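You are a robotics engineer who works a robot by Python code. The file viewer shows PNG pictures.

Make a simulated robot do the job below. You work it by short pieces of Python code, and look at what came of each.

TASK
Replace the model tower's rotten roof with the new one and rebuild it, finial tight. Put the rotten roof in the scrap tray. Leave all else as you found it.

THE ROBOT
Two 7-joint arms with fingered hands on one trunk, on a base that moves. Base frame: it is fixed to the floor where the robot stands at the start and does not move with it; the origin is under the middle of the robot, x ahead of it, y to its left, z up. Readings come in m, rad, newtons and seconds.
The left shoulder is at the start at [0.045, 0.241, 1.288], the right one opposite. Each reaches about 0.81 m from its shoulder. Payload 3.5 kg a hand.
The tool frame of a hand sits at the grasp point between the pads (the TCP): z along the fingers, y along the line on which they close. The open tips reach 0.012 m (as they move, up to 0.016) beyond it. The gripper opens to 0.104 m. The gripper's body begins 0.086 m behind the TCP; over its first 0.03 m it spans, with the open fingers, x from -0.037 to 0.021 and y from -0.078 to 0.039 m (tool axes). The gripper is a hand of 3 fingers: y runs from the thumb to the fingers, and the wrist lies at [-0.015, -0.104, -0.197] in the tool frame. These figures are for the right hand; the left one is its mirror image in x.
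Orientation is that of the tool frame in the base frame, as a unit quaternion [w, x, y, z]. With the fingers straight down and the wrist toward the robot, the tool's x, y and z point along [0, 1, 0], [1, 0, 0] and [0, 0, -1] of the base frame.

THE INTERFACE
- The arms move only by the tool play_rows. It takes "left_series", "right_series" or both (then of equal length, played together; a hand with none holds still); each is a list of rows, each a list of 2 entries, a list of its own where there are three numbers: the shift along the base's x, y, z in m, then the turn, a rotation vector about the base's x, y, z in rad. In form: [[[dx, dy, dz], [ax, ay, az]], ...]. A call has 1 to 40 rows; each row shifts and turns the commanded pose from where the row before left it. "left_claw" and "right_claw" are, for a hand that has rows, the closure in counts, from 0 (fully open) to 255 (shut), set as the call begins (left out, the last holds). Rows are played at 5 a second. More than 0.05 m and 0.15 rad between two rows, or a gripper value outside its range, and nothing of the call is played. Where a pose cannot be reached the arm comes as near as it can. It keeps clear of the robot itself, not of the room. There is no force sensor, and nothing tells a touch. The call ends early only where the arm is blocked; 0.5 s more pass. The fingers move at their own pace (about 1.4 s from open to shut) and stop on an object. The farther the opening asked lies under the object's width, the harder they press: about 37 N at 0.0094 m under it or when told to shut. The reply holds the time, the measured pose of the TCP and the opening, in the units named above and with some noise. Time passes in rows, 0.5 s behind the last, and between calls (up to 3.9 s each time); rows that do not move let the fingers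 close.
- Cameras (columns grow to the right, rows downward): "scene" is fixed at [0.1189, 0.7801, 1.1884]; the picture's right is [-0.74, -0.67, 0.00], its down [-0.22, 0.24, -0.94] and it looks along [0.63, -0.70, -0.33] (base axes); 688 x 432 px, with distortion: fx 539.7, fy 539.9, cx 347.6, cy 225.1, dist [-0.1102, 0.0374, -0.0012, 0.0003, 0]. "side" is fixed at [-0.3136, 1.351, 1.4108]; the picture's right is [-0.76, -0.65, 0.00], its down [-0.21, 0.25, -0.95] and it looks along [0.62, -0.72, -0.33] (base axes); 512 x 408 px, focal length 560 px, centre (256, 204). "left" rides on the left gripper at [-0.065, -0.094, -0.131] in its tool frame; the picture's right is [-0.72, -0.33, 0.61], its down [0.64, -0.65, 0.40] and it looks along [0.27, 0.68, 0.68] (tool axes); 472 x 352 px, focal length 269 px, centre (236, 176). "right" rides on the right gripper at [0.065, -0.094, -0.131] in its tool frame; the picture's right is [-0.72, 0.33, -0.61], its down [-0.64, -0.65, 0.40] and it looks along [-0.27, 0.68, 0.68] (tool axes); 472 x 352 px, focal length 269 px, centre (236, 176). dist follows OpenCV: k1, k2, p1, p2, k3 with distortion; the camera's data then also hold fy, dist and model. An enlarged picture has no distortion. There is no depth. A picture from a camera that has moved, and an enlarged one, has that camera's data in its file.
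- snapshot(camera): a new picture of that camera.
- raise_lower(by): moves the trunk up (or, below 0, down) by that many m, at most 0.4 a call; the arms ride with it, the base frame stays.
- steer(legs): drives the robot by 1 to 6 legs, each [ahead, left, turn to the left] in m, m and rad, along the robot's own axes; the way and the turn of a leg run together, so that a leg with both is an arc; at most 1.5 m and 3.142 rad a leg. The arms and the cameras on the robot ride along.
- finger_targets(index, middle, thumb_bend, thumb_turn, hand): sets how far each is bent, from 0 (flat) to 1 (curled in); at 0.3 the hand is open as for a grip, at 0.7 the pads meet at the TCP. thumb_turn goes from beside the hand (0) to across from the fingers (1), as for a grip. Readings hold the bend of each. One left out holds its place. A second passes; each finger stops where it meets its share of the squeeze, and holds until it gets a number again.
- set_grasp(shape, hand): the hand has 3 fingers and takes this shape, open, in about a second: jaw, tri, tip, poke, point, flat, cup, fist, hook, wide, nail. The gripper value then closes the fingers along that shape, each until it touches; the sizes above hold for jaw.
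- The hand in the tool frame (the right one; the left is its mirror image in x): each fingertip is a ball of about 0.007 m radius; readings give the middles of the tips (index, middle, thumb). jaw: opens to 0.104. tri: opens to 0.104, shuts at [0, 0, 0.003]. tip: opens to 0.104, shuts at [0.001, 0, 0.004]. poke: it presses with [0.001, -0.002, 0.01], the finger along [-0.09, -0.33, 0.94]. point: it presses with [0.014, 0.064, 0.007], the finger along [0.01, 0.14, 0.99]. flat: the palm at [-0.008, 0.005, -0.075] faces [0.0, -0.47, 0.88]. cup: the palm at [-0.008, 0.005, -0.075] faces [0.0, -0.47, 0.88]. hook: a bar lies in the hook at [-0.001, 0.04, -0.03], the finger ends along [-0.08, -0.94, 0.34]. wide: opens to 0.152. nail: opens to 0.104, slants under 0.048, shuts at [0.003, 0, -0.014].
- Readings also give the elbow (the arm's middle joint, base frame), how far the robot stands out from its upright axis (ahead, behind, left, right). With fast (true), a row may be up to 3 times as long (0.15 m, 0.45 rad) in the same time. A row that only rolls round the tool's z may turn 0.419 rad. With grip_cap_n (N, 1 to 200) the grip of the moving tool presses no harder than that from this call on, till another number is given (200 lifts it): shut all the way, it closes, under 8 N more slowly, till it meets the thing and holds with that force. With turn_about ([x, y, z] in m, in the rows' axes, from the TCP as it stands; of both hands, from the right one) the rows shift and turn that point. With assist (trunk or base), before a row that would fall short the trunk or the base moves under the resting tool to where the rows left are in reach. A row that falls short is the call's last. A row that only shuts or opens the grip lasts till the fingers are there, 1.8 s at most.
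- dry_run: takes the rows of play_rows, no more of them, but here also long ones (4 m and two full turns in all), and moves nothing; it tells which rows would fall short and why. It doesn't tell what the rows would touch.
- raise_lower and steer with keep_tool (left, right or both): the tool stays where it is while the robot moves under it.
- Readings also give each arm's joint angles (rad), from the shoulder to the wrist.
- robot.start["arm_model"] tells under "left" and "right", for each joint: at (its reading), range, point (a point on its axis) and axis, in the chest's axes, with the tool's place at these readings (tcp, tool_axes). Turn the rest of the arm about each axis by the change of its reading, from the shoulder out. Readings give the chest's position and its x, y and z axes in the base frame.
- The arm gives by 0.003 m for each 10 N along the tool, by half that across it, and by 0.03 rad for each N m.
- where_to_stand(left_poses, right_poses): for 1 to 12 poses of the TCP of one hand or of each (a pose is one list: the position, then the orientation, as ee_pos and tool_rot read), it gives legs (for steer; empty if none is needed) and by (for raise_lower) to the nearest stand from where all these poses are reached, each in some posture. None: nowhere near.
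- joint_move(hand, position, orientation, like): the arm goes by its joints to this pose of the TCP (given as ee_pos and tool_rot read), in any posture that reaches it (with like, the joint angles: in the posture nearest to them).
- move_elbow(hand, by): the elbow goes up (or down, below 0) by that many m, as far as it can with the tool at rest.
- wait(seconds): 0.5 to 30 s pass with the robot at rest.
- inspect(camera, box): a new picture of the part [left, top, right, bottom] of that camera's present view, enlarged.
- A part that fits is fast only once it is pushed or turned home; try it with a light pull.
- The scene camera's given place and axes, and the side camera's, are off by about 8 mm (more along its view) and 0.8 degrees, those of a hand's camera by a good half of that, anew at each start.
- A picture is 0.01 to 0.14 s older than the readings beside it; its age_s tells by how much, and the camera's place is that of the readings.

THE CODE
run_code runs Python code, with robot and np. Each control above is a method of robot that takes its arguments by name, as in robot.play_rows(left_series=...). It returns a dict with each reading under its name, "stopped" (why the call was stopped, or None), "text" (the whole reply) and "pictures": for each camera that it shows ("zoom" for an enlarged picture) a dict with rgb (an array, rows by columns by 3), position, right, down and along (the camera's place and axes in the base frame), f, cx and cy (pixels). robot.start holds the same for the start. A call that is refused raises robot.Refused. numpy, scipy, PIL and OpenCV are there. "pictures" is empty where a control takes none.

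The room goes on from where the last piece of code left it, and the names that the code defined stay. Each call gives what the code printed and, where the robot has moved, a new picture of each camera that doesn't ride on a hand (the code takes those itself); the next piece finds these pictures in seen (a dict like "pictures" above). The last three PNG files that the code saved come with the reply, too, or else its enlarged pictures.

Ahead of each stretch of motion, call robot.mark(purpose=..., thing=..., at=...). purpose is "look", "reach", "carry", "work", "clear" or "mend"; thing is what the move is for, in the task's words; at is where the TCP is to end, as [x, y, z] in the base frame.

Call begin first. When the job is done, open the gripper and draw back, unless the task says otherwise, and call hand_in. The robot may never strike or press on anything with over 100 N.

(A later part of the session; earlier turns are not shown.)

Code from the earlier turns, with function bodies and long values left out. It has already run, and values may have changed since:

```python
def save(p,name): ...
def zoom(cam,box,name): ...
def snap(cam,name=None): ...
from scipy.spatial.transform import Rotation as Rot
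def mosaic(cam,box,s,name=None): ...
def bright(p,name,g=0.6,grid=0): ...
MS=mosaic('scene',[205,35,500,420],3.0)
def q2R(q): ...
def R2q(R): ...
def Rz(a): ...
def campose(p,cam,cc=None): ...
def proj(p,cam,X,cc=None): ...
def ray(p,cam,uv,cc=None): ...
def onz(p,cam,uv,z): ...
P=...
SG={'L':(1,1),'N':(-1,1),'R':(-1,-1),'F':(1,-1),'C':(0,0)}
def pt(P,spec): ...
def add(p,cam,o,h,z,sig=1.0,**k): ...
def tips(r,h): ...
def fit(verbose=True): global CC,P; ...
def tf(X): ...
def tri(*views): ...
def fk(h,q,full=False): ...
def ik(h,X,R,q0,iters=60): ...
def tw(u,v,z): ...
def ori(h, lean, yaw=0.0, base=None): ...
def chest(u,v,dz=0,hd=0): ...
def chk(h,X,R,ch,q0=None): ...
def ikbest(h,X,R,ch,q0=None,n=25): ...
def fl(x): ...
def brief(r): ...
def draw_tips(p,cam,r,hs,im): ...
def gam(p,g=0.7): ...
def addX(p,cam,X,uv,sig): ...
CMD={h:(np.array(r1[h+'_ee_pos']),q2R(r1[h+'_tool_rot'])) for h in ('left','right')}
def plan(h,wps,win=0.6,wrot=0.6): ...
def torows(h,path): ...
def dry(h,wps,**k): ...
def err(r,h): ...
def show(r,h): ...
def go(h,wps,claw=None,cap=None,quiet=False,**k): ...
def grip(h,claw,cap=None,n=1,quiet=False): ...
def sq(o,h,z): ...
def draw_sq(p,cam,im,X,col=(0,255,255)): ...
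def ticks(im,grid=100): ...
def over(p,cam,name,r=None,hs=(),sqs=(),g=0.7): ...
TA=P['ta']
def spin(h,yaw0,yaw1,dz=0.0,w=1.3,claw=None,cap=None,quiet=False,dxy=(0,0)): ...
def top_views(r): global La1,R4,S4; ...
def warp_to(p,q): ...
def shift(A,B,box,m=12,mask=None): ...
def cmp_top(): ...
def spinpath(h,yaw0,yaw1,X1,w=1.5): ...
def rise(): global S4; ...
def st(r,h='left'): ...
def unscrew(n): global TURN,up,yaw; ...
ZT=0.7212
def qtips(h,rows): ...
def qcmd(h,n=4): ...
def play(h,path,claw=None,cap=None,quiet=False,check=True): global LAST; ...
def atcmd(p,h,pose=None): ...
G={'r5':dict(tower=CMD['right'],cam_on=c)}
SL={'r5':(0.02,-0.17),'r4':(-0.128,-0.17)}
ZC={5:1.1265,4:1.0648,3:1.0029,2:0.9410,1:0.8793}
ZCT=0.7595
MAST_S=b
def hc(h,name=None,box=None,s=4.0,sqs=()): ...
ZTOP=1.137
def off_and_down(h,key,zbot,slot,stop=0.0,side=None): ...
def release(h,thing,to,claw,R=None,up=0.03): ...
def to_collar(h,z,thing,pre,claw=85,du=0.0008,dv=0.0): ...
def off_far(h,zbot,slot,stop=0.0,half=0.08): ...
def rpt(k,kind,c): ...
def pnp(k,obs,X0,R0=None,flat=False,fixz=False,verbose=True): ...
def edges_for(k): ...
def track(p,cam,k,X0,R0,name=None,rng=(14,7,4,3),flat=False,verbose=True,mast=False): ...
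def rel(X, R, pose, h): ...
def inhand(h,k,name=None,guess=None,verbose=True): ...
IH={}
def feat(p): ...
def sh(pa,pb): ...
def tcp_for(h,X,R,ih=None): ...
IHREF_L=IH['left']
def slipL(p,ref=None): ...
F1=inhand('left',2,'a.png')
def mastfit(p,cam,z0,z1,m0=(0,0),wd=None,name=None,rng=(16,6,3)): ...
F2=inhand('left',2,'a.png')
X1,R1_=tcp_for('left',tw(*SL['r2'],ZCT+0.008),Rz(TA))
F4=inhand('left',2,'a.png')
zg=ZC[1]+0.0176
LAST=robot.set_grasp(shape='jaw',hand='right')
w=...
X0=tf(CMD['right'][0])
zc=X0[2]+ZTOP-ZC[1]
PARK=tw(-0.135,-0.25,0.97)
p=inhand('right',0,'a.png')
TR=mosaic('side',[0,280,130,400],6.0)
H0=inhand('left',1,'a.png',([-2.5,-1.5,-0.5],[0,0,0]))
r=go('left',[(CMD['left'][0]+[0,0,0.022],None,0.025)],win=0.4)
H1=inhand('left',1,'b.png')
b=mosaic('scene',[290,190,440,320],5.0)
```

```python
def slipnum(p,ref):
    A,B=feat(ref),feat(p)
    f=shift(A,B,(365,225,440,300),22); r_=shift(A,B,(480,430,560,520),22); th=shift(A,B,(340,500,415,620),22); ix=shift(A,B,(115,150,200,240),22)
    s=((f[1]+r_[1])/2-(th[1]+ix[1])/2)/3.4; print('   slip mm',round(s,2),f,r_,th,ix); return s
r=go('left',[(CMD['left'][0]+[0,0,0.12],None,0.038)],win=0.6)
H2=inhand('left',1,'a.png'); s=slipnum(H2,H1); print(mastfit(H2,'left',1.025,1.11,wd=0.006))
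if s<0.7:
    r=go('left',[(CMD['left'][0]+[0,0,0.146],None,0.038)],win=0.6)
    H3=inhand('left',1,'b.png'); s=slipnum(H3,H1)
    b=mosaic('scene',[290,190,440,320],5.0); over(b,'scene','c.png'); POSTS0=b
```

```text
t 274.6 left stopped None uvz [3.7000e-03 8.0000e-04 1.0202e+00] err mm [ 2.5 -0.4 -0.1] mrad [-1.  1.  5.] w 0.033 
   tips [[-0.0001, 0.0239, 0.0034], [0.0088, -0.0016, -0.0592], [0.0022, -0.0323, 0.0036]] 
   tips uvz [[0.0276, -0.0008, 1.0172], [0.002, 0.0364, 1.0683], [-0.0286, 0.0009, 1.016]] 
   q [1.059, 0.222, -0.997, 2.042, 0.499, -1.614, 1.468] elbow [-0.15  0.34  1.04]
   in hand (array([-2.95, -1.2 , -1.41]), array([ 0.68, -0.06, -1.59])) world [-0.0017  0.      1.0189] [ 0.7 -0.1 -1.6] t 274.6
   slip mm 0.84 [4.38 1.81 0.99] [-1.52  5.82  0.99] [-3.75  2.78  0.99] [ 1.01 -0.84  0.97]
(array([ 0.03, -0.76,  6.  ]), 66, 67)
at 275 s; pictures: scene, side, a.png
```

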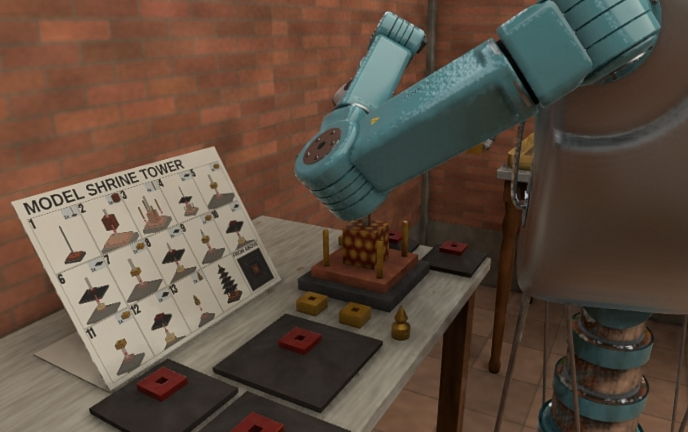

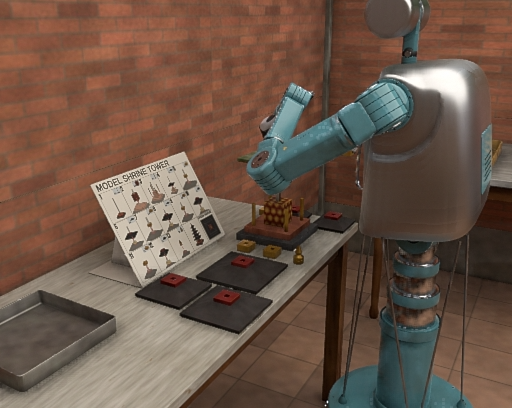

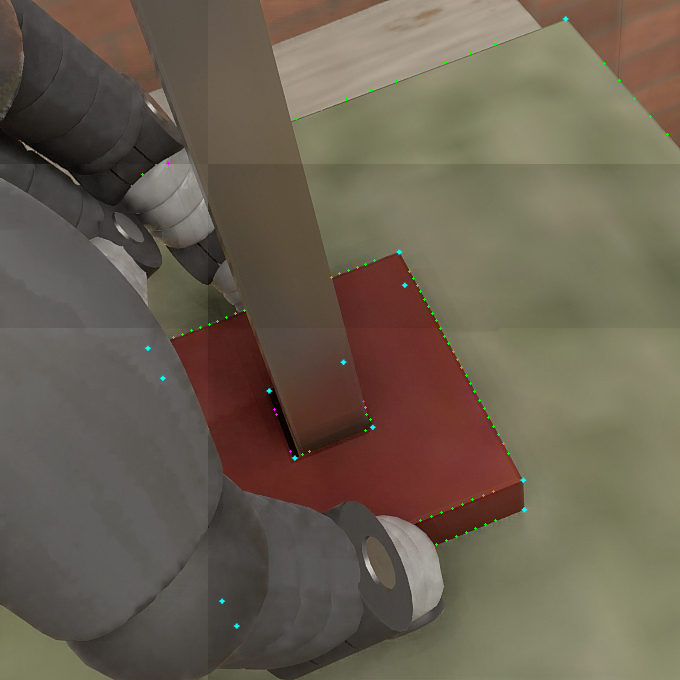

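```python
def cpx(p,h,k,pose,g):
    Xc,Rc=pose; Rn=Rc@ori(h,28).T@Rz(TA); return proj(p,h,Xc+Rn@(np.array(g[0])/1000))[0].round(1)
def centre(h): return proj(IH['p'],h,IH['X'])[0].round(1)
print('centre px',centre('left'),'H1',cpx(H2,'left',1,CMD['left'],([-2.73,-1.19,-1.69],)),'ref r3',cpx(H2,'left',1,CMD['left'],IHREF_L))
X0=CMD['left'][0]+Rz(TA)@np.array([0,-0.0003,0])
r=go('left',[(X0+[0,0,0.146],None,0.038)],win=0.6)
H3=inhand('left',1,'b.png'); s=slipnum(H3,H1); print('centre px',centre('left'))
b=mosaic('scene',[290,190,440,320],5.0); over(b,'scene','c.png'); POSTS0=b
```

```text
centre px [319.4 408.2] H1 [319.2 408. ] ref r3 [319.1 398.9]
t 279.5 left stopped None uvz [1.8000e-03 5.0000e-04 1.1651e+00] err mm [ 0.6 -0.4 -1.2] mrad [-1.  1.  3.] w 0.0331 
   tips [[-0.0001, 0.0239, 0.0034], [0.0088, -0.0016, -0.0592], [-0.0007, -0.0319, 0.0035]] 
   tips uvz [[0.0257, -0.0011, 1.1621], [0.0001, 0.0361, 1.2132], [-0.0301, -0.0018, 1.1624]] 
   q [1.546, 0.213, -0.972, 1.951, 0.927, -1.723, 1.62] elbow [-0.09  0.34  1.18]
   in hand (array([-3.58, -1.91, -0.32]), array([-0.1 ,  1.29,  0.66])) world [-2.400e-03 -1.000e-03  1.166e+00] [-0.1  1.3  0.7] t 279.5
   slip mm -0.18 [ 3.91 -1.66  1.  ] [ 7.32 -4.16  0.99] [ 6.95 -4.76  0.97] [0.39 0.13 0.92]
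centre px [323.8 406.2]
at 280 s; pictures: scene, side, b.png, c.png
```

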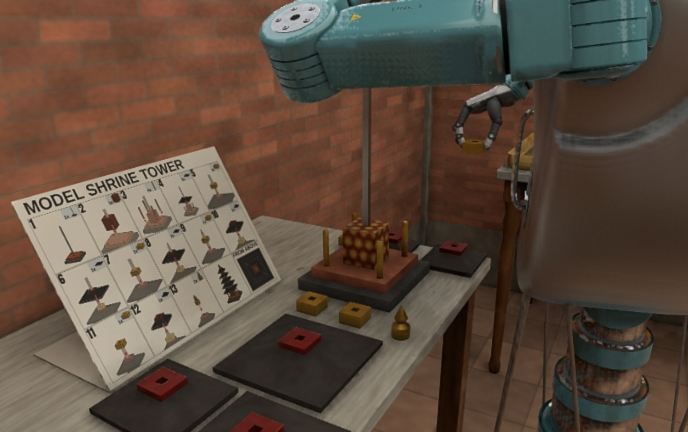

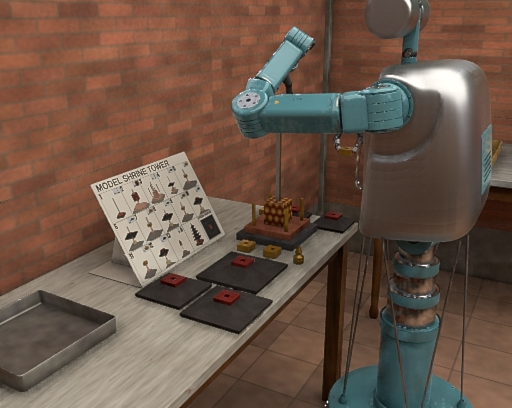

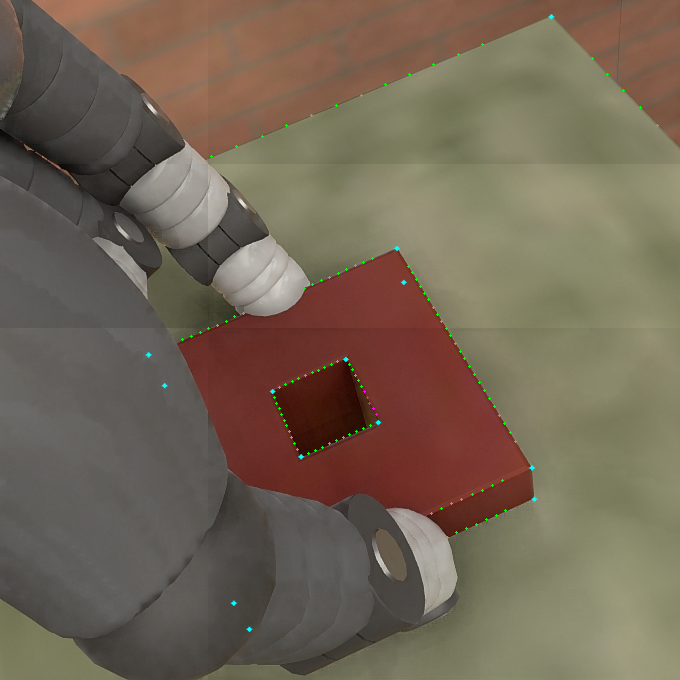

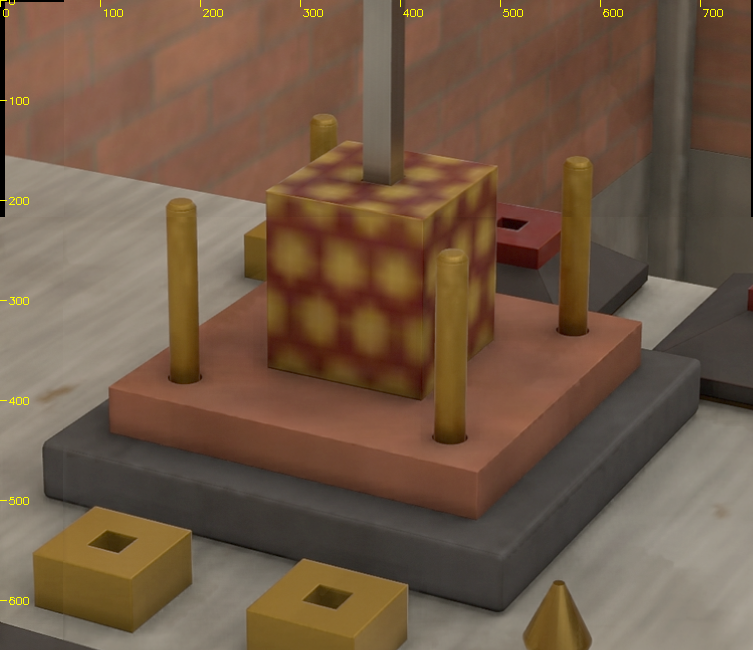

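```python
X0=tf(CMD['left'][0]); dR=CMD['left'][1]@ori('left',28).T
w=[(tw(X0[0],X0[1],X0[2]+0.034),None,0.06),(tw(0.01,0.14,X0[2]+0.03),None,0.13),(tw(0.03,0.22,1.13),ori('left',28,8),0.15,0.45),(tw(0.04,0.33,0.97),ori('left',28,50),0.15,0.45),(tw(0.035,0.40,0.85),ori('left',28,88),0.14,0.45)]
dry('left',w,win=0.7)
ch=(np.array(LAST['chest position'])+Rz(TA)@np.array([0.003,0.38,0]),np.array(LAST['chest axes']).T)
print(ikbest('left',tw(0.185,0.82,0.762),ori('left',28,88),ch),chk('left',tw(0.185,0.82,0.762),ori('left',28,88),ch)[2])
robot.mark(purpose='carry',thing='rotten roof',at=fl(tw(0.187,0.82,0.765)))
r=go('left',w,win=0.7)
IH['left']=(IH['left'][0],IH['left'][1])
H4=inhand('left',1,'a.png'); s=slipnum(H4,H3); print('centre px',centre('left'))
```

```text
left 31 rows, max 0.03 0.089 every row is in reach
left fingertips at the last pose, as now bent (base frame): [[0.686, 0.433, 0.846], [0.654, 0.401, 0.897], [0.697, 0.378, 0.847]]
(array([ 0.74310019,  0.22419058, -0.31384657,  0.91403436, -0.3914083 ,
       -1.16687807,  2.00784637]), np.float64(0.6256205769348776)) 0.5459192302082397
t 286.0 left stopped None uvz [0.0359 0.3988 0.8501] err mm [ 0.9 -1.2  0.1] mrad [-6. -1.  1.] w 0.0332 
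   tips [[0.0007, 0.0235, 0.0042], [0.0088, -0.0016, -0.0592], [0.0004, -0.0315, 0.0031]] 
   tips uvz [[0.038, 0.4222, 0.8459], [0.0002, 0.3987, 0.8982], [0.0359, 0.3672, 0.8474]] 
   q [0.66, 0.812, -0.929, 1.951, 0.133, -1.813, 2.494] elbow [-0.26  0.5   1.02]
   in hand (array([-3.02, -1.75, -1.63]), array([-0.11,  0.99,  0.17])) world [0.0366 0.3969 0.8484] [-0.9  0.7 88.2] t 286.0
   slip mm 0.69 [-0.19  2.29  0.99] [-1.71  3.57  0.91] [-3.54  0.52  0.89] [-0.11  0.63  0.96]
centre px [322.9 407.9]
at 286 s; pictures: scene, side, a.png
```

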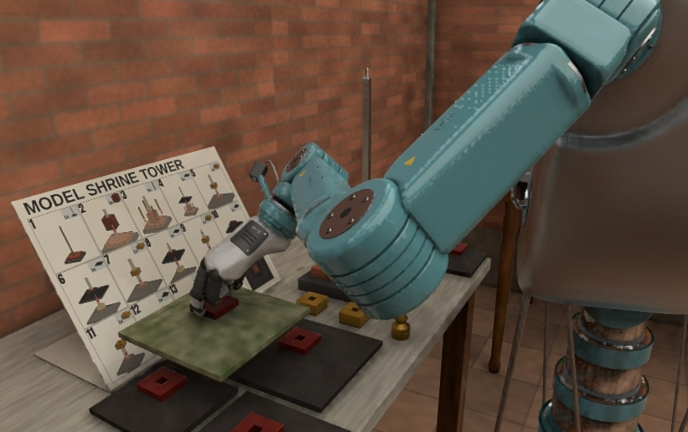

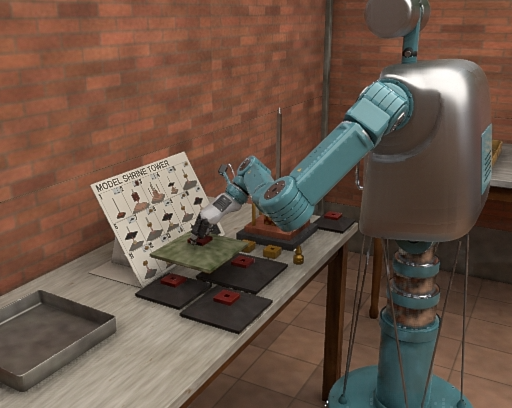

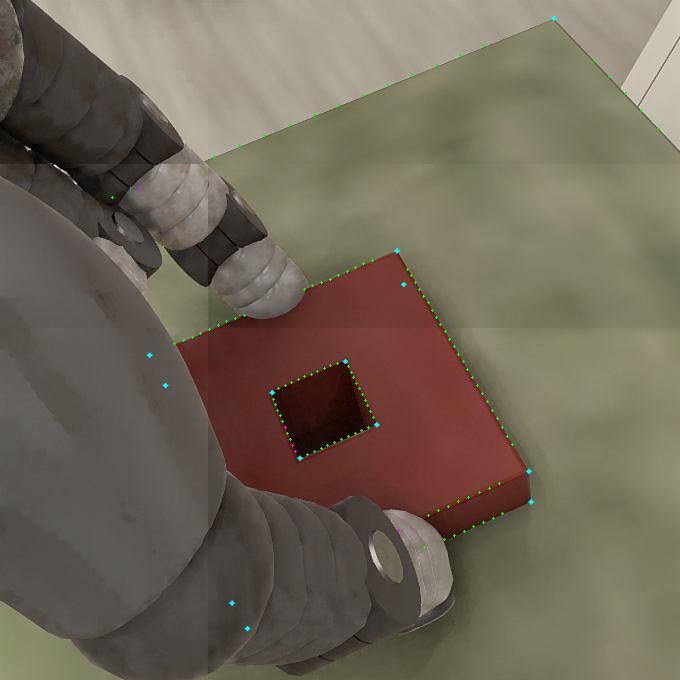

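```python
def resync(r_before,r_after):
    a=np.array(r_before['robot x, y, heading']); b=np.array(r_after['robot x, y, heading'])
    for h in ('left','right'):
        Rn=Rz(b[2]-a[2])@CMD[h][1]; Rm=q2R(r_after[h+'_tool_rot']); d=Rot.from_matrix(Rm@Rn.T).as_rotvec()
        CMD[h]=(qcmd(h),Rz(d[2]*0.5)@Rn); show(r_after,h)
rb=LAST
r=robot.steer(legs=[[0.0,0.385,0.0]]); LAST=r; print(r['stopped'],r['robot x, y, heading'],np.round(tf(r['robot x, y, heading'][:2]+[0]),4)); resync(rb,r)
H5=inhand('left',1,'a.png'); s=slipnum(H5,H4); print('centre px',centre('left'))
b=atcmd(mosaic('left',[0,0,472,352],2.0),'left'); TRAY=np.array([tw(0.061,0.699,ZT+0.04),tw(0.318,0.690,ZT+0.04),tw(0.072,0.960,ZT+0.04),tw(0.329,0.951,ZT+0.04)]); over(b,'left','b.png',None,[],[TRAY]);
```

```text
None [0.1962, 0.3484, 0.218] [-0.4591  0.4463  0.    ]
t 288.5 left stopped None uvz [0.0332 0.786  0.8499] err mm [-0.3  0.2  0.1] mrad [-5.  0. -2.] w 0.0332 
   tips [[0.0007, 0.0235, 0.0042], [0.0088, -0.0016, -0.0592], [0.0004, -0.0315, 0.0031]] 
   tips uvz [[0.0352, 0.8094, 0.8457], [-0.0024, 0.7857, 0.8981], [0.0333, 0.7545, 0.8471]] 
   q [0.66, 0.813, -0.929, 1.953, 0.134, -1.813, 2.492] elbow [-0.27  0.89  1.02]
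t 288.5 right stopped None uvz [-0.1322  0.1347  0.9692] err mm [-0.1 -0.8 -0.6] mrad [ 5.  4. -2.] w 0.0347 
   tips [[0.0066, 0.0239, 0.0038], [-0.0108, 0.0243, 0.0042], [-0.0003, -0.027, 0.0028]] 
   tips uvz [[-0.1083, 0.1425, 0.9689], [-0.1079, 0.1273, 0.9603], [-0.1592, 0.1356, 0.9667]] 
   q [-0.3, 0.639, 0.681, 2.459, 1.267, -1.452, 0.414] elbow [-0.47  0.01  0.99]
   in hand (array([-2.92, -1.71, -1.85]), array([ 0.23,  0.82, -0.02])) world [0.0351 0.7829 0.8479] [-0.5  0.8 88.4] t 288.5
   slip mm 0.06 [-0.22  0.48  0.99] [-0.82  1.1   1.  ] [-1.12  1.19  0.97] [-0.27 -0.01  0.99]
centre px [322.7 408.2]
at 289 s; pictures: scene, side, a.png, b.png
```

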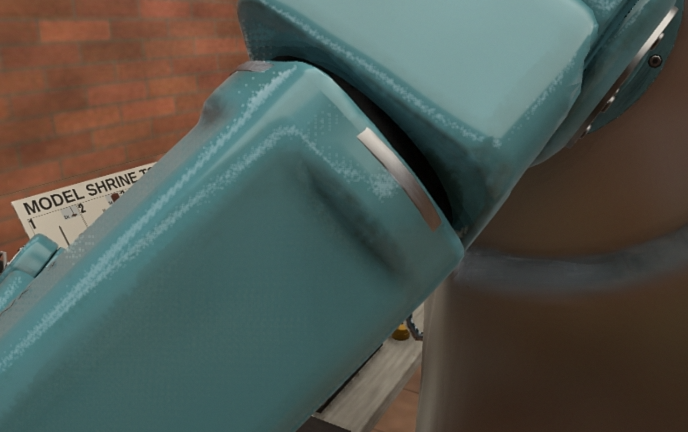

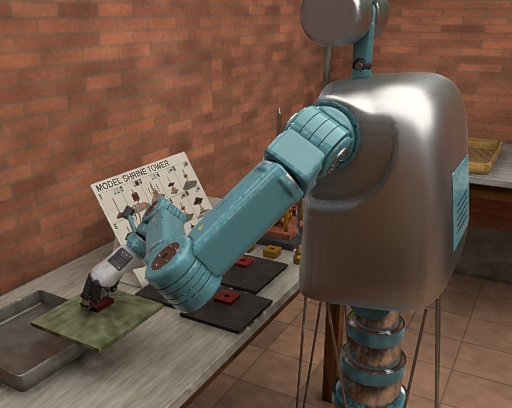

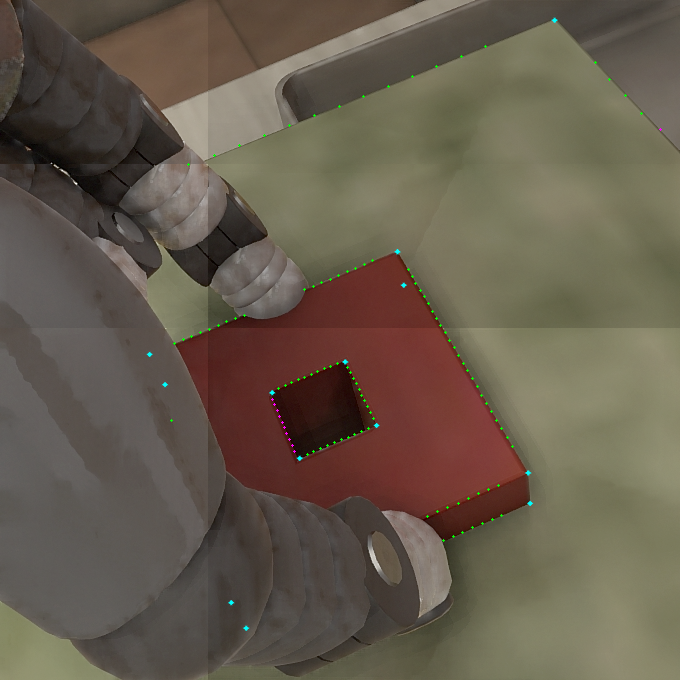

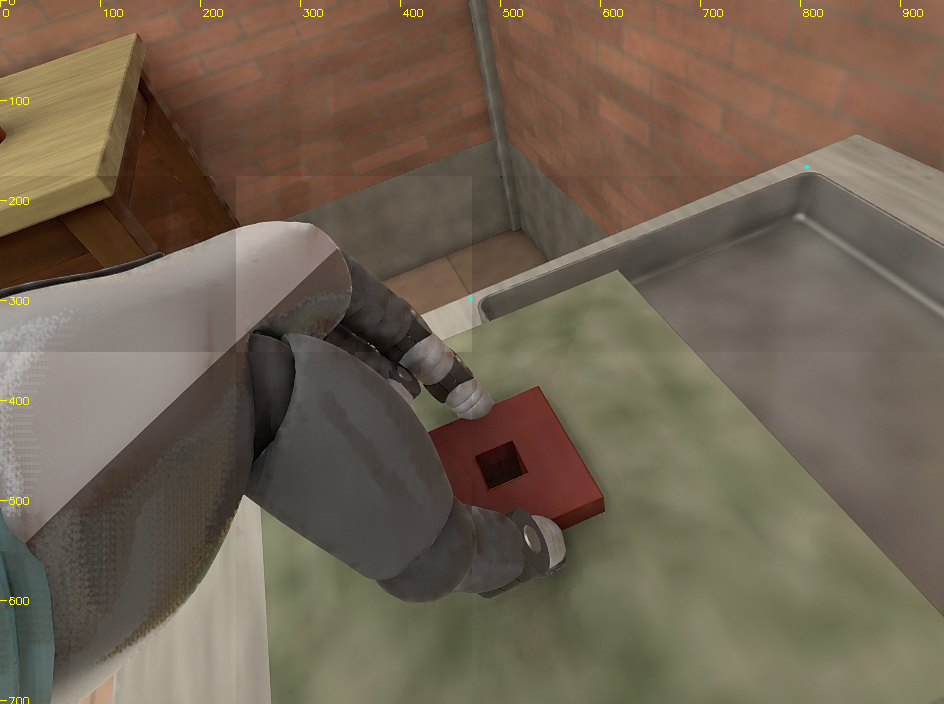

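```python
Rt=ori('left',28,87.5)
w=[(tw(0.14,0.815,0.835),Rt,0.13),(tw(0.191,0.825,0.825),None,0.1),(tw(0.191,0.825,0.772),None,0.07),(tw(0.191,0.825,0.7633),None,0.025)]
robot.mark(purpose='carry',thing='rotten roof',at=fl(w[-1][0]))
r=go('left',w,win=0.6)
H6=inhand('left',1,None); s=slipnum(H6,H5)
b=mosaic('side',[0,250,170,400],4.0); over(b,'side','a.png')
b=atcmd(mosaic('left',[0,0,472,352],2.0),'left'); over(b,'left','b.png',None,[],[TRAY]);
```

```text
t 291.8 left stopped None uvz [0.1904 0.8268 0.7662] err mm [-0.6  1.8  2.9] mrad [-1. -4. -3.] w 0.0332 
   tips [[0.0003, 0.0233, 0.0042], [0.0088, -0.0016, -0.0592], [0.0004, -0.0321, 0.0032]] 
   tips uvz [[0.1932, 0.85, 0.7623], [0.1546, 0.8269, 0.8142], [0.19, 0.7947, 0.7632]] 
   q [0.93, 0.41, -0.935, 0.853, 0.054, -1.175, 2.285] elbow [-0.18  0.79  1.02]
   in hand (array([-3.54, -1.36, -0.54]), array([ 0.6 ,  0.5 , -0.18])) world [0.1922 0.8214 0.7628] [ 0.1  0.9 87.3] t 291.8
   slip mm -0.1 [ 0.34 -0.79  0.99] [-0.79  1.13  0.99] [-0.96  1.26  0.93] [ 0.27 -0.21  0.96]
at 292 s; pictures: scene, side, a.png, b.png
```

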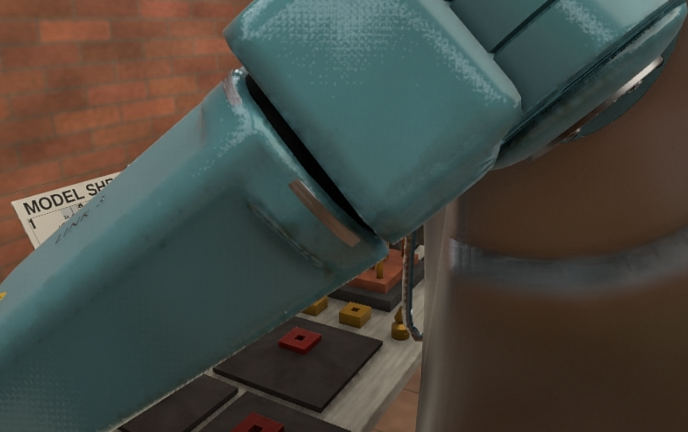

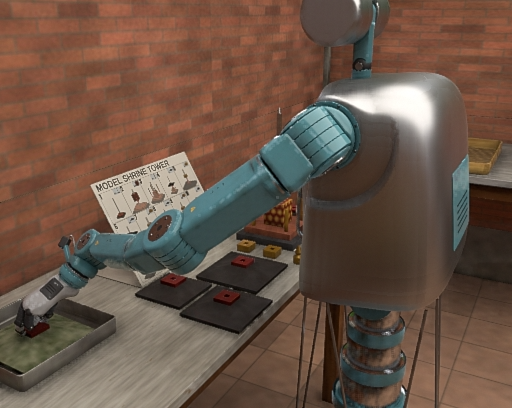

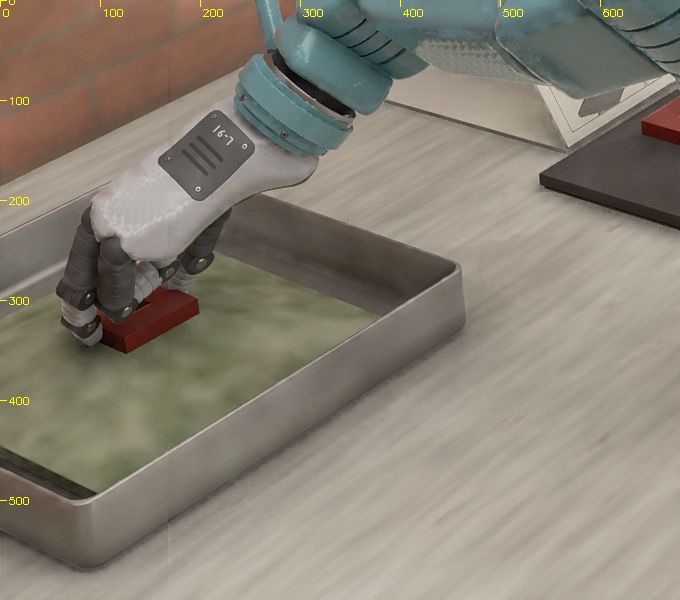

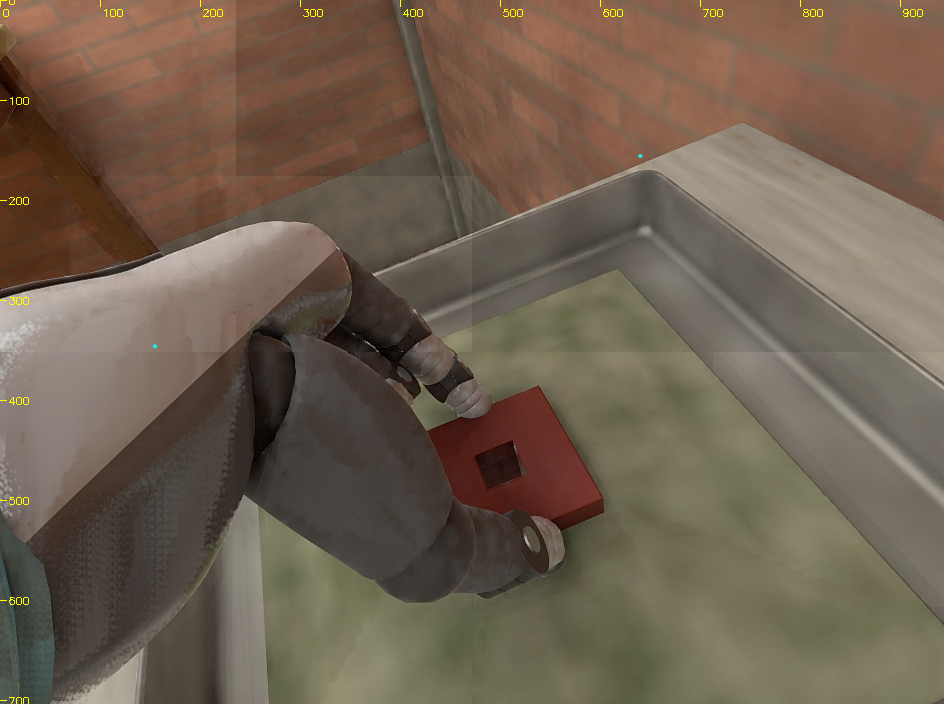

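```python
robot.mark(purpose='clear',thing='rotten roof',at=fl(tw(-0.033,0.69,0.815)))
r=play('left',[CMD['left']]+plan('left',[(CMD['left'][0]+[0,0,0.05],None,0.09),(tw(0.1,0.77,0.85),ori('left',28,50),0.18,0.65),(tw(-0.033,0.69,0.815),ori('left',28),0.18,0.65)],win=0.5),claw=85)
b=mosaic('side',[0,250,170,400],4.0); over(b,'side','a.png')
robot.mark(purpose='reach',thing='new roof',at=fl(tw(-0.037,0.301,0.759)))
rb=LAST; a=np.array(rb['robot x, y, heading']); tgt=tw(-0.463,0.059,0)[:2]-a[:2]; leg=Rz(-a[2])[:2,:2]@tgt; print(leg)
r=robot.steer(legs=[[float(leg[0]),float(leg[1]),0.0]]); LAST=r; print(r['stopped'],r['robot x, y, heading'],np.round(tf(r['robot x, y, heading'][:2]+[0]),4)); resync(rb,r)
p=hc('left',None,[150,100,450,352],3.0); XN,RN=track(p,'left',1,tw(-0.039,0.2997,ZCT),Rz(TA),'b.png',flat=True)
```

```text
t 297.0 left stopped None uvz [-0.0328  0.6896  0.8144] err mm [ 0.2 -0.4 -0.6] mrad [-3.  9.  1.] w 0.0687 
   tips [[-0.0002, 0.0423, 0.0038], [0.0093, -0.0032, -0.0468], [0.0005, -0.0428, 0.0024]] 
   tips uvz [[0.0095, 0.6877, 0.8108], [-0.0357, 0.7199, 0.8513], [-0.0756, 0.6889, 0.8124]] 
   q [0.681, 1.241, -1.213, 2.005, 0.559, -0.433, 1.335] elbow [-0.32  0.96  1.11]
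[ 0.00049025 -0.38658917]
None [0.2735, -0.0163, 0.226] [-0.4618  0.0735  0.    ]
t 299.5 left stopped None uvz [-0.0325  0.3196  0.8141] err mm [ 0.1  0.7 -1.1] mrad [-4.  8.  0.] w 0.0687 
   tips [[-0.0002, 0.0423, 0.0038], [0.0093, -0.0032, -0.0468], [0.0005, -0.0428, 0.0024]] 
   tips uvz [[0.0098, 0.3179, 0.8105], [-0.0356, 0.3498, 0.851], [-0.0753, 0.3185, 0.8121]] 
   q [0.681, 1.241, -1.213, 2.005, 0.557, -0.435, 1.335] elbow [-0.32  0.59  1.11]
t 299.5 right stopped None uvz [-0.1277 -0.2339  0.9718] err mm [0.1 1.7 2. ] mrad [ 2.  6. -2.] w 0.0354 
   tips [[0.0062, 0.0229, 0.0041], [-0.0111, 0.0242, 0.0029], [-0.0003, -0.027, 0.0028]] 
   tips uvz [[-0.1049, -0.2262, 0.971], [-0.1035, -0.242, 0.9639], [-0.1548, -0.2332, 0.9693]] 
   q [-0.3, 0.639, 0.682, 2.461, 1.269, -1.452, 0.415] elbow [-0.46 -0.36  0.99]
  uvz [-0.038   0.299   0.7608] rot [ 0.38 -0.39 -0.24] inl 176 / 176
at 299 s; pictures: scene, side, a.png, b.png
```

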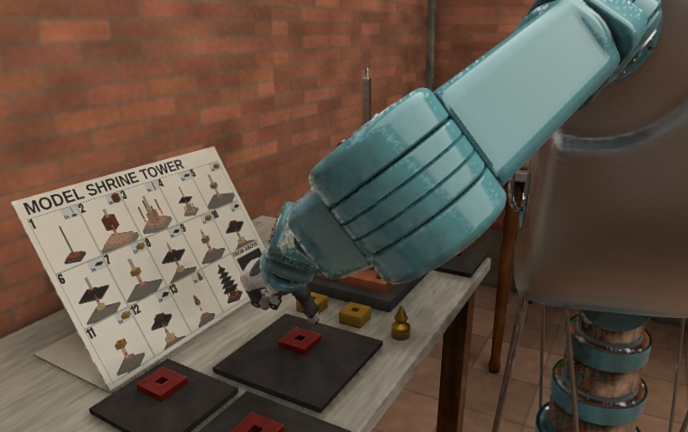

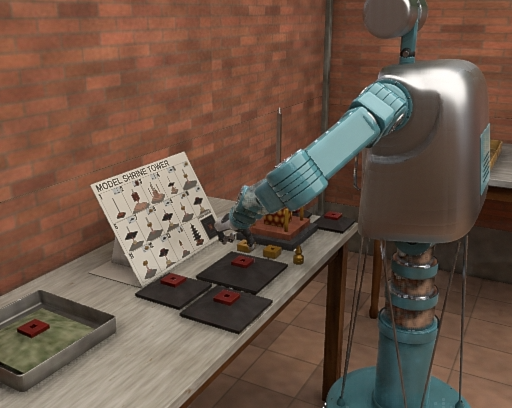

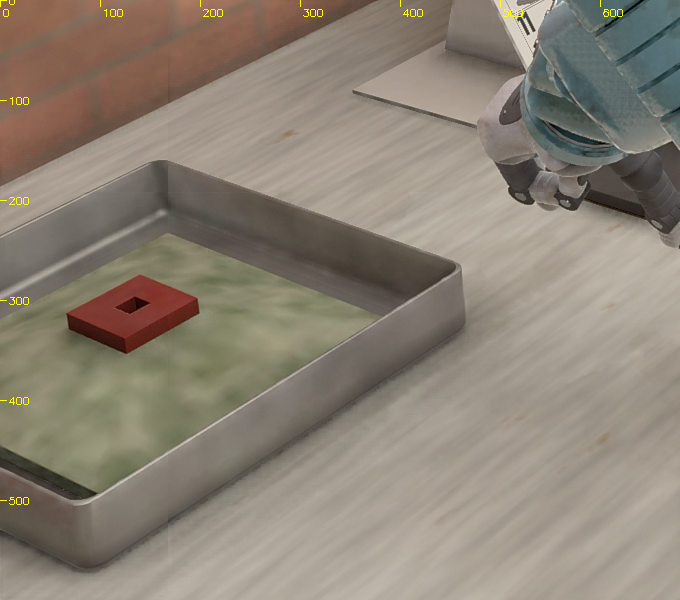

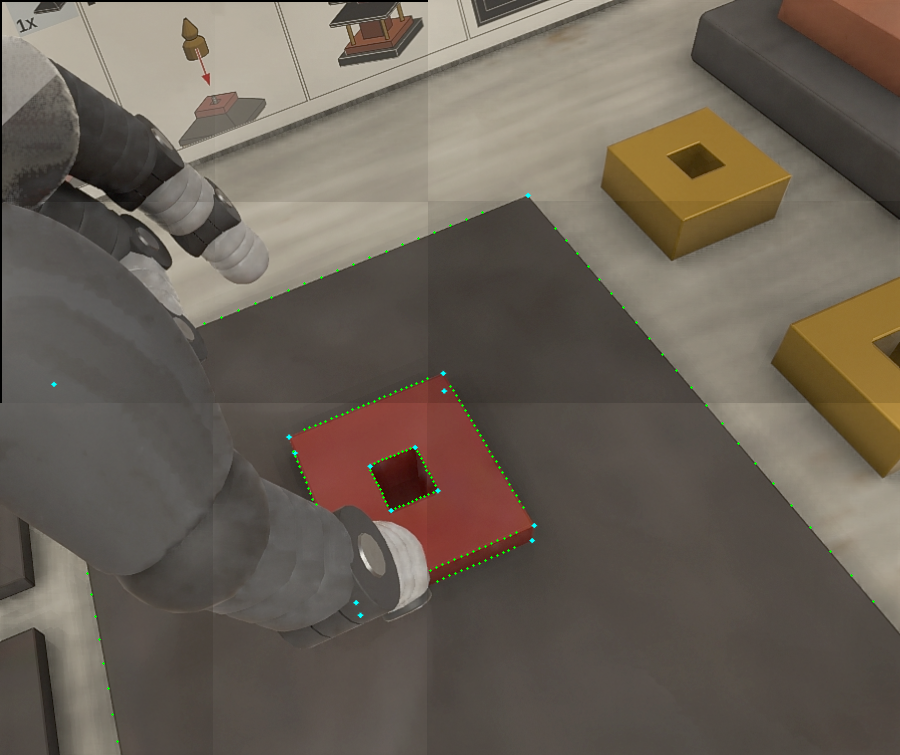

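```python
def zat(p,cam,uv,xy):
    t,d=ray(p,cam,uv); s=((xy-t)[:2]@d[:2])/(d[:2]@d[:2]); return tf(t+d*s)
for n,(b_,t_) in dict(N=((450,437),(452,254)),L=((185,377),(181,203)),R=((573,330),(578,161))).items():
    B=onz(POSTS0,'scene',b_,P['zr']); print(n,np.round(tf(B),4),np.round(zat(POSTS0,'scene',t_,B),4))
for n,(b_,t_) in dict(N=((423,400),(424,218)),L=((268,366),(266,191)),R=((494,338),(498,167))).items():
    B=onz(POSTS0,'scene',b_,P['zr']); print('block',n,np.round(tf(B),4),np.round(zat(POSTS0,'scene',t_,B),4))
B=warp_to(POSTS0,MS)
for n,b in (('baseL',(280,700,380,785)),('baseN',(510,735,600,835)),('baseR',(610,670,680,730)),('postL',(350,640,395,705)),('postN',(505,660,550,740))): print(n,shift(MS['rgb'],B,b))
b=mosaic('scene',[310,50,424,122],6.0); print('stud',shift(MAST_S['rgb'],warp_to(b,MAST_S),(310,160,380,260)))
```

```text
N [-0.0571  0.0576  0.764 ] [-0.0569  0.0577  0.8377]
L [0.0593 0.0568 0.764 ] [0.0593 0.0568 0.8373]
R [-0.0573 -0.0585  0.764 ] [-0.0573 -0.0585  0.8376]
block N [-0.0334  0.0324  0.764 ] [-0.0331  0.0325  0.8392]
block L [0.0355 0.032  0.764 ] [0.0356 0.0321 0.8383]
block R [-0.0322 -0.0358  0.764 ] [-0.0324 -0.0359  0.838 ]
baseL [ 0.63 -1.87  0.86]
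baseN [-0.65  0.39  0.82]
baseR [-8.15  8.83  0.56]
postL [-0.28  0.07  0.93]
postN [-0.24  0.14  0.87]
stud [-0.11  0.02  0.97]
at 299 s; pictures: 1107_zoom.png, 1108_zoom.png, 1109_zoom.png
```

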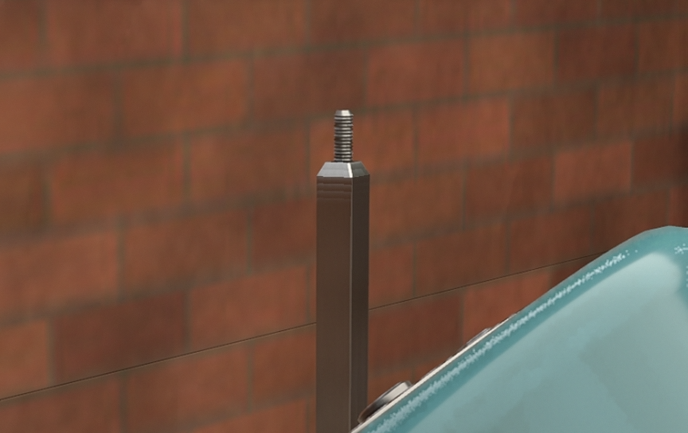

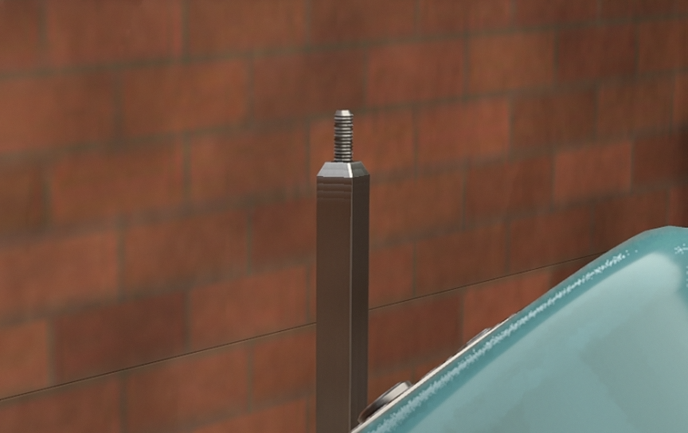

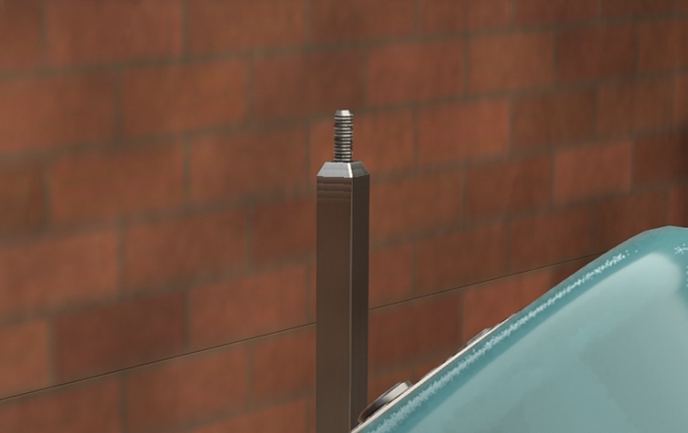

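```python
HR=0.0395
Xg=tw(-0.0385+0.0018,0.2993+0.0012,ZCT-0.001)
robot.mark(purpose='reach',thing='new roof',at=fl(Xg))
r=go('left',[(Xg+[0,0,0.018],ori('left',28),0.1),(Xg,None,0.05)],win=0.4)
r=grip('left',255,cap=26,n=10)
N0=inhand('left',1,'a.png',([-2.8,-1.5,-0.8],[0,0,0])); print(centre('left'))
robot.mark(purpose='carry',thing='new roof',at=fl(tw(0.001,0.001,0.88)))
r=go('left',[(Xg+[0,0,0.025],None,0.04)],win=0.4)
N1=inhand('left',1,'b.png'); print(centre('left')); s=slipnum(N1,N0); s=slipnum(N1,F4)
```

```text
t 300.9 left stopped None uvz [-0.0375  0.3007  0.7576] err mm [-0.8  0.2 -0.9] mrad [-6.  9. -0.] w 0.0687 
   tips [[-0.0002, 0.0423, 0.0038], [0.0093, -0.0032, -0.0468], [0.0005, -0.0428, 0.0024]] 
   tips uvz [[0.0047, 0.2987, 0.754], [-0.0404, 0.3311, 0.7944], [-0.0804, 0.3, 0.7556]] 
   q [0.553, 1.096, -1.18, 1.866, 0.389, -0.387, 1.382] elbow [-0.32  0.57  1.07]
t 304.1 left stopped None uvz [-0.0368  0.2989  0.7616] err mm [-0.1 -1.6  3.1] mrad [-7. -1. -5.] w 0.0344 
   tips [[-0.0001, 0.0233, 0.0031], [0.0091, -0.0036, -0.0539], [0.0013, -0.033, 0.003]] 
   tips uvz [[-0.0135, 0.2972, 0.7589], [-0.0403, 0.3326, 0.8047], [-0.0698, 0.2988, 0.7583]] 
   q [0.553, 1.096, -1.175, 1.868, 0.384, -0.384, 1.384] elbow [-0.32  0.57  1.07]
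   in hand (array([-4.33, -0.11,  0.57]), array([ 0.74,  0.39, -0.53])) world [-0.041   0.3004  0.7591] [ 0.7  0.4 -0.5] t 304.1
[314.2 411.6]
t 305.7 left stopped None uvz [-0.037   0.3005  0.7828] err mm [-0.3 -0.  -0.7] mrad [-5.  7. -2.] w 0.034 
   tips [[-0.0001, 0.0233, 0.0031], [0.0084, -0.0023, -0.0581], [0.0007, -0.0334, 0.003]] 
   tips uvz [[-0.0137, 0.2989, 0.7799], [-0.0389, 0.3354, 0.83], [-0.0704, 0.2997, 0.7801]] 
   q [0.59, 1.145, -1.178, 1.941, 0.442, -0.431, 1.372] elbow [-0.32  0.58  1.08]
   in hand (array([-4.4 ,  0.05,  0.32]), array([0.24, 0.74, 0.5 ])) world [-0.0411  0.3005  0.7838] [0.2 0.7 0.5] t 305.7
[313.7 413.1]
   slip mm -0.19 [-3.01  0.46  0.99] [ 0.34 -2.38  0.99] [ 1.05 -1.61  0.99] [-0.92  0.95  0.96]
   slip mm 1.23 [-6.58  8.53  0.98] [-3.62  9.08  0.97] [1.99 6.44 0.98] [1.2  2.8  0.97]
at 306 s; pictures: scene, side, a.png, b.png
```

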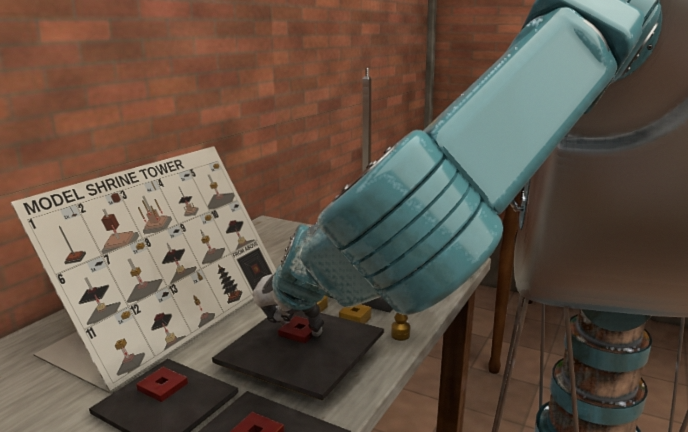

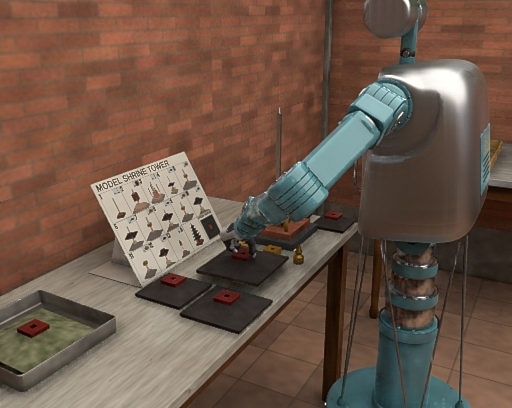

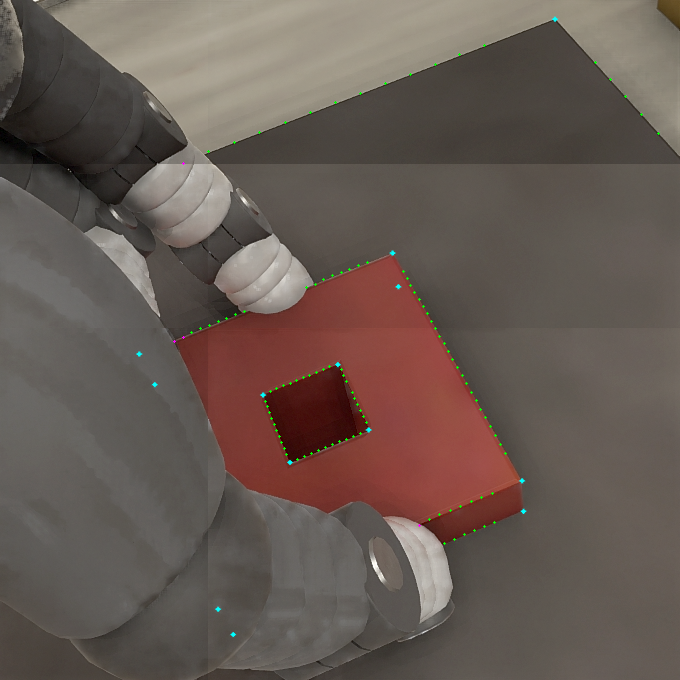

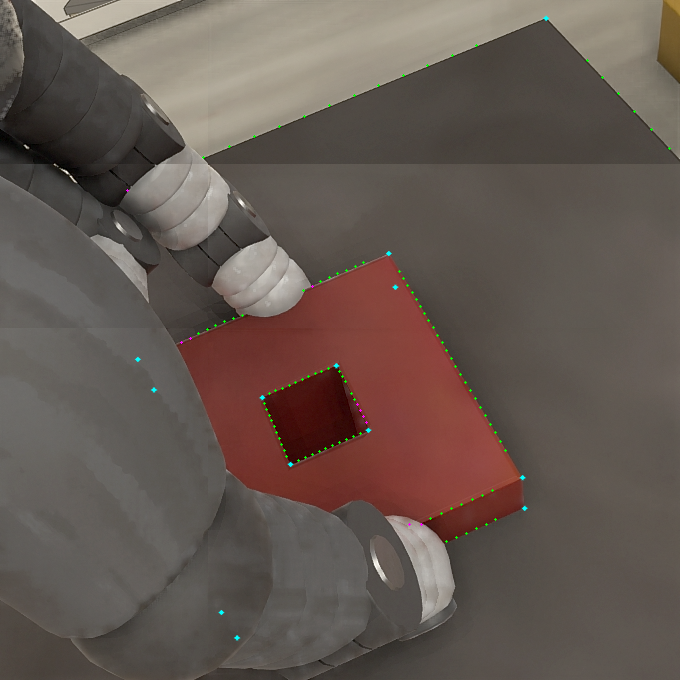

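```python
def ihplane(h,px,zrel,p=None):
    p=atcmd(p or IH['p'],h,(np.zeros(3),ori(h,28))); return (onz(p,h,px,zrel/1000)@Rz(TA))*1000
ms=[]
for nm,p_,g,tcp in (('F1',F1,(-2.37,-1.35,-0.77),(0.5,1.5)),('F2',F2,(-1.91,-1.93,-1.14),(0.9,0.8)),('H1',H1,(-2.73,-1.19,-1.69),(1.2,1.2)),('H2',H2,(-2.95,-1.2,-1.41),(1.2,1.2))):
    q=atcmd(p_,'left',(np.zeros(3),ori('left',28))); px=proj(q,'left',Rz(TA)@np.array(g)/1000)[0]
    m=ihplane('left',px,-0.5 if nm[0]=='F' else -1.3,p_)[:2]+tcp; ms.append(m); print(nm,m.round(2))
ML=np.mean(ms,0)+[0,-0.2]; print('mast in left tracker terms',ML)
g=ihplane('left',centre('left'),-1.3); print('in hand',g.round(2))
def over_mast(h,M,g,yaw=0.0):
    return (M[0]-g[0])/1000,(M[1]-g[1])/1000
U,V=over_mast('left',ML,g); zu=HR+0.0013   # TCP above the underside
Rn=ori('left',28,-0.3)
w=[(CMD['left'][0]+[0,0,0.04],None,0.08),(tw(-0.005,0.27,1.0),Rn,0.15),(tw(U,0.175,1.155+zu),None,0.15),(tw(U,0.11,1.162+zu),None,0.13),(tw(U,V,1.16+zu),None,0.11),(tw(U,V,1.143+zu),None,0.04)]
r=go('left',w,win=0.7)
N2=inhand('left',1,'a.png'); print(centre('left'),ihplane('left',centre('left'),-1.3).round(2)); s=slipnum(N2,N1)
b=mosaic('scene',[290,20,450,130],4.0); over(b,'scene','b.png')
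b=mosaic('side',[230,60,330,150],6.0); over(b,'side','c.png');
```

```text
F1 [-2.03  0.17]
F2 [-1.4  -1.09]
H1 [-1.77  0.03]
H2 [-1.82  0.01]
mast in left tracker terms [-1.75416445 -0.42207791]
in hand [-3.43 -0.03 -1.3 ]
t 311.9 left stopped None uvz [ 0.0013 -0.002   1.1844] err mm [-0.4 -1.7  0.6] mrad [-5.  7.  4.] w 0.034 
   tips [[-0.0001, 0.0233, 0.0031], [0.0084, -0.0023, -0.0581], [0.0007, -0.0334, 0.003]] 
   tips uvz [[0.0246, -0.0036, 1.1815], [-0.0006, 0.0329, 1.2316], [-0.0321, -0.0028, 1.1817]] 
   q [1.759, 0.244, -1.147, 1.888, 1.091, -1.564, 1.719] elbow [-0.1   0.36  1.24]
   in hand (array([-3.74, -0.07, -0.75]), array([-1.23,  0.52,  0.37])) world [-2.100e-03 -4.000e-04  1.183e+00] [-1.2  0.5  0.1] t 311.9
[314.1 412.8] [-3.41 -0.11 -1.3 ]
   slip mm -0.42 [-1.12 -1.57  0.97] [-1.22 -1.63  0.96] [-0.2  -0.91  0.97] [-0.25  0.56  0.99]
at 312 s; pictures: scene, side, a.png, b.png, c.png
```

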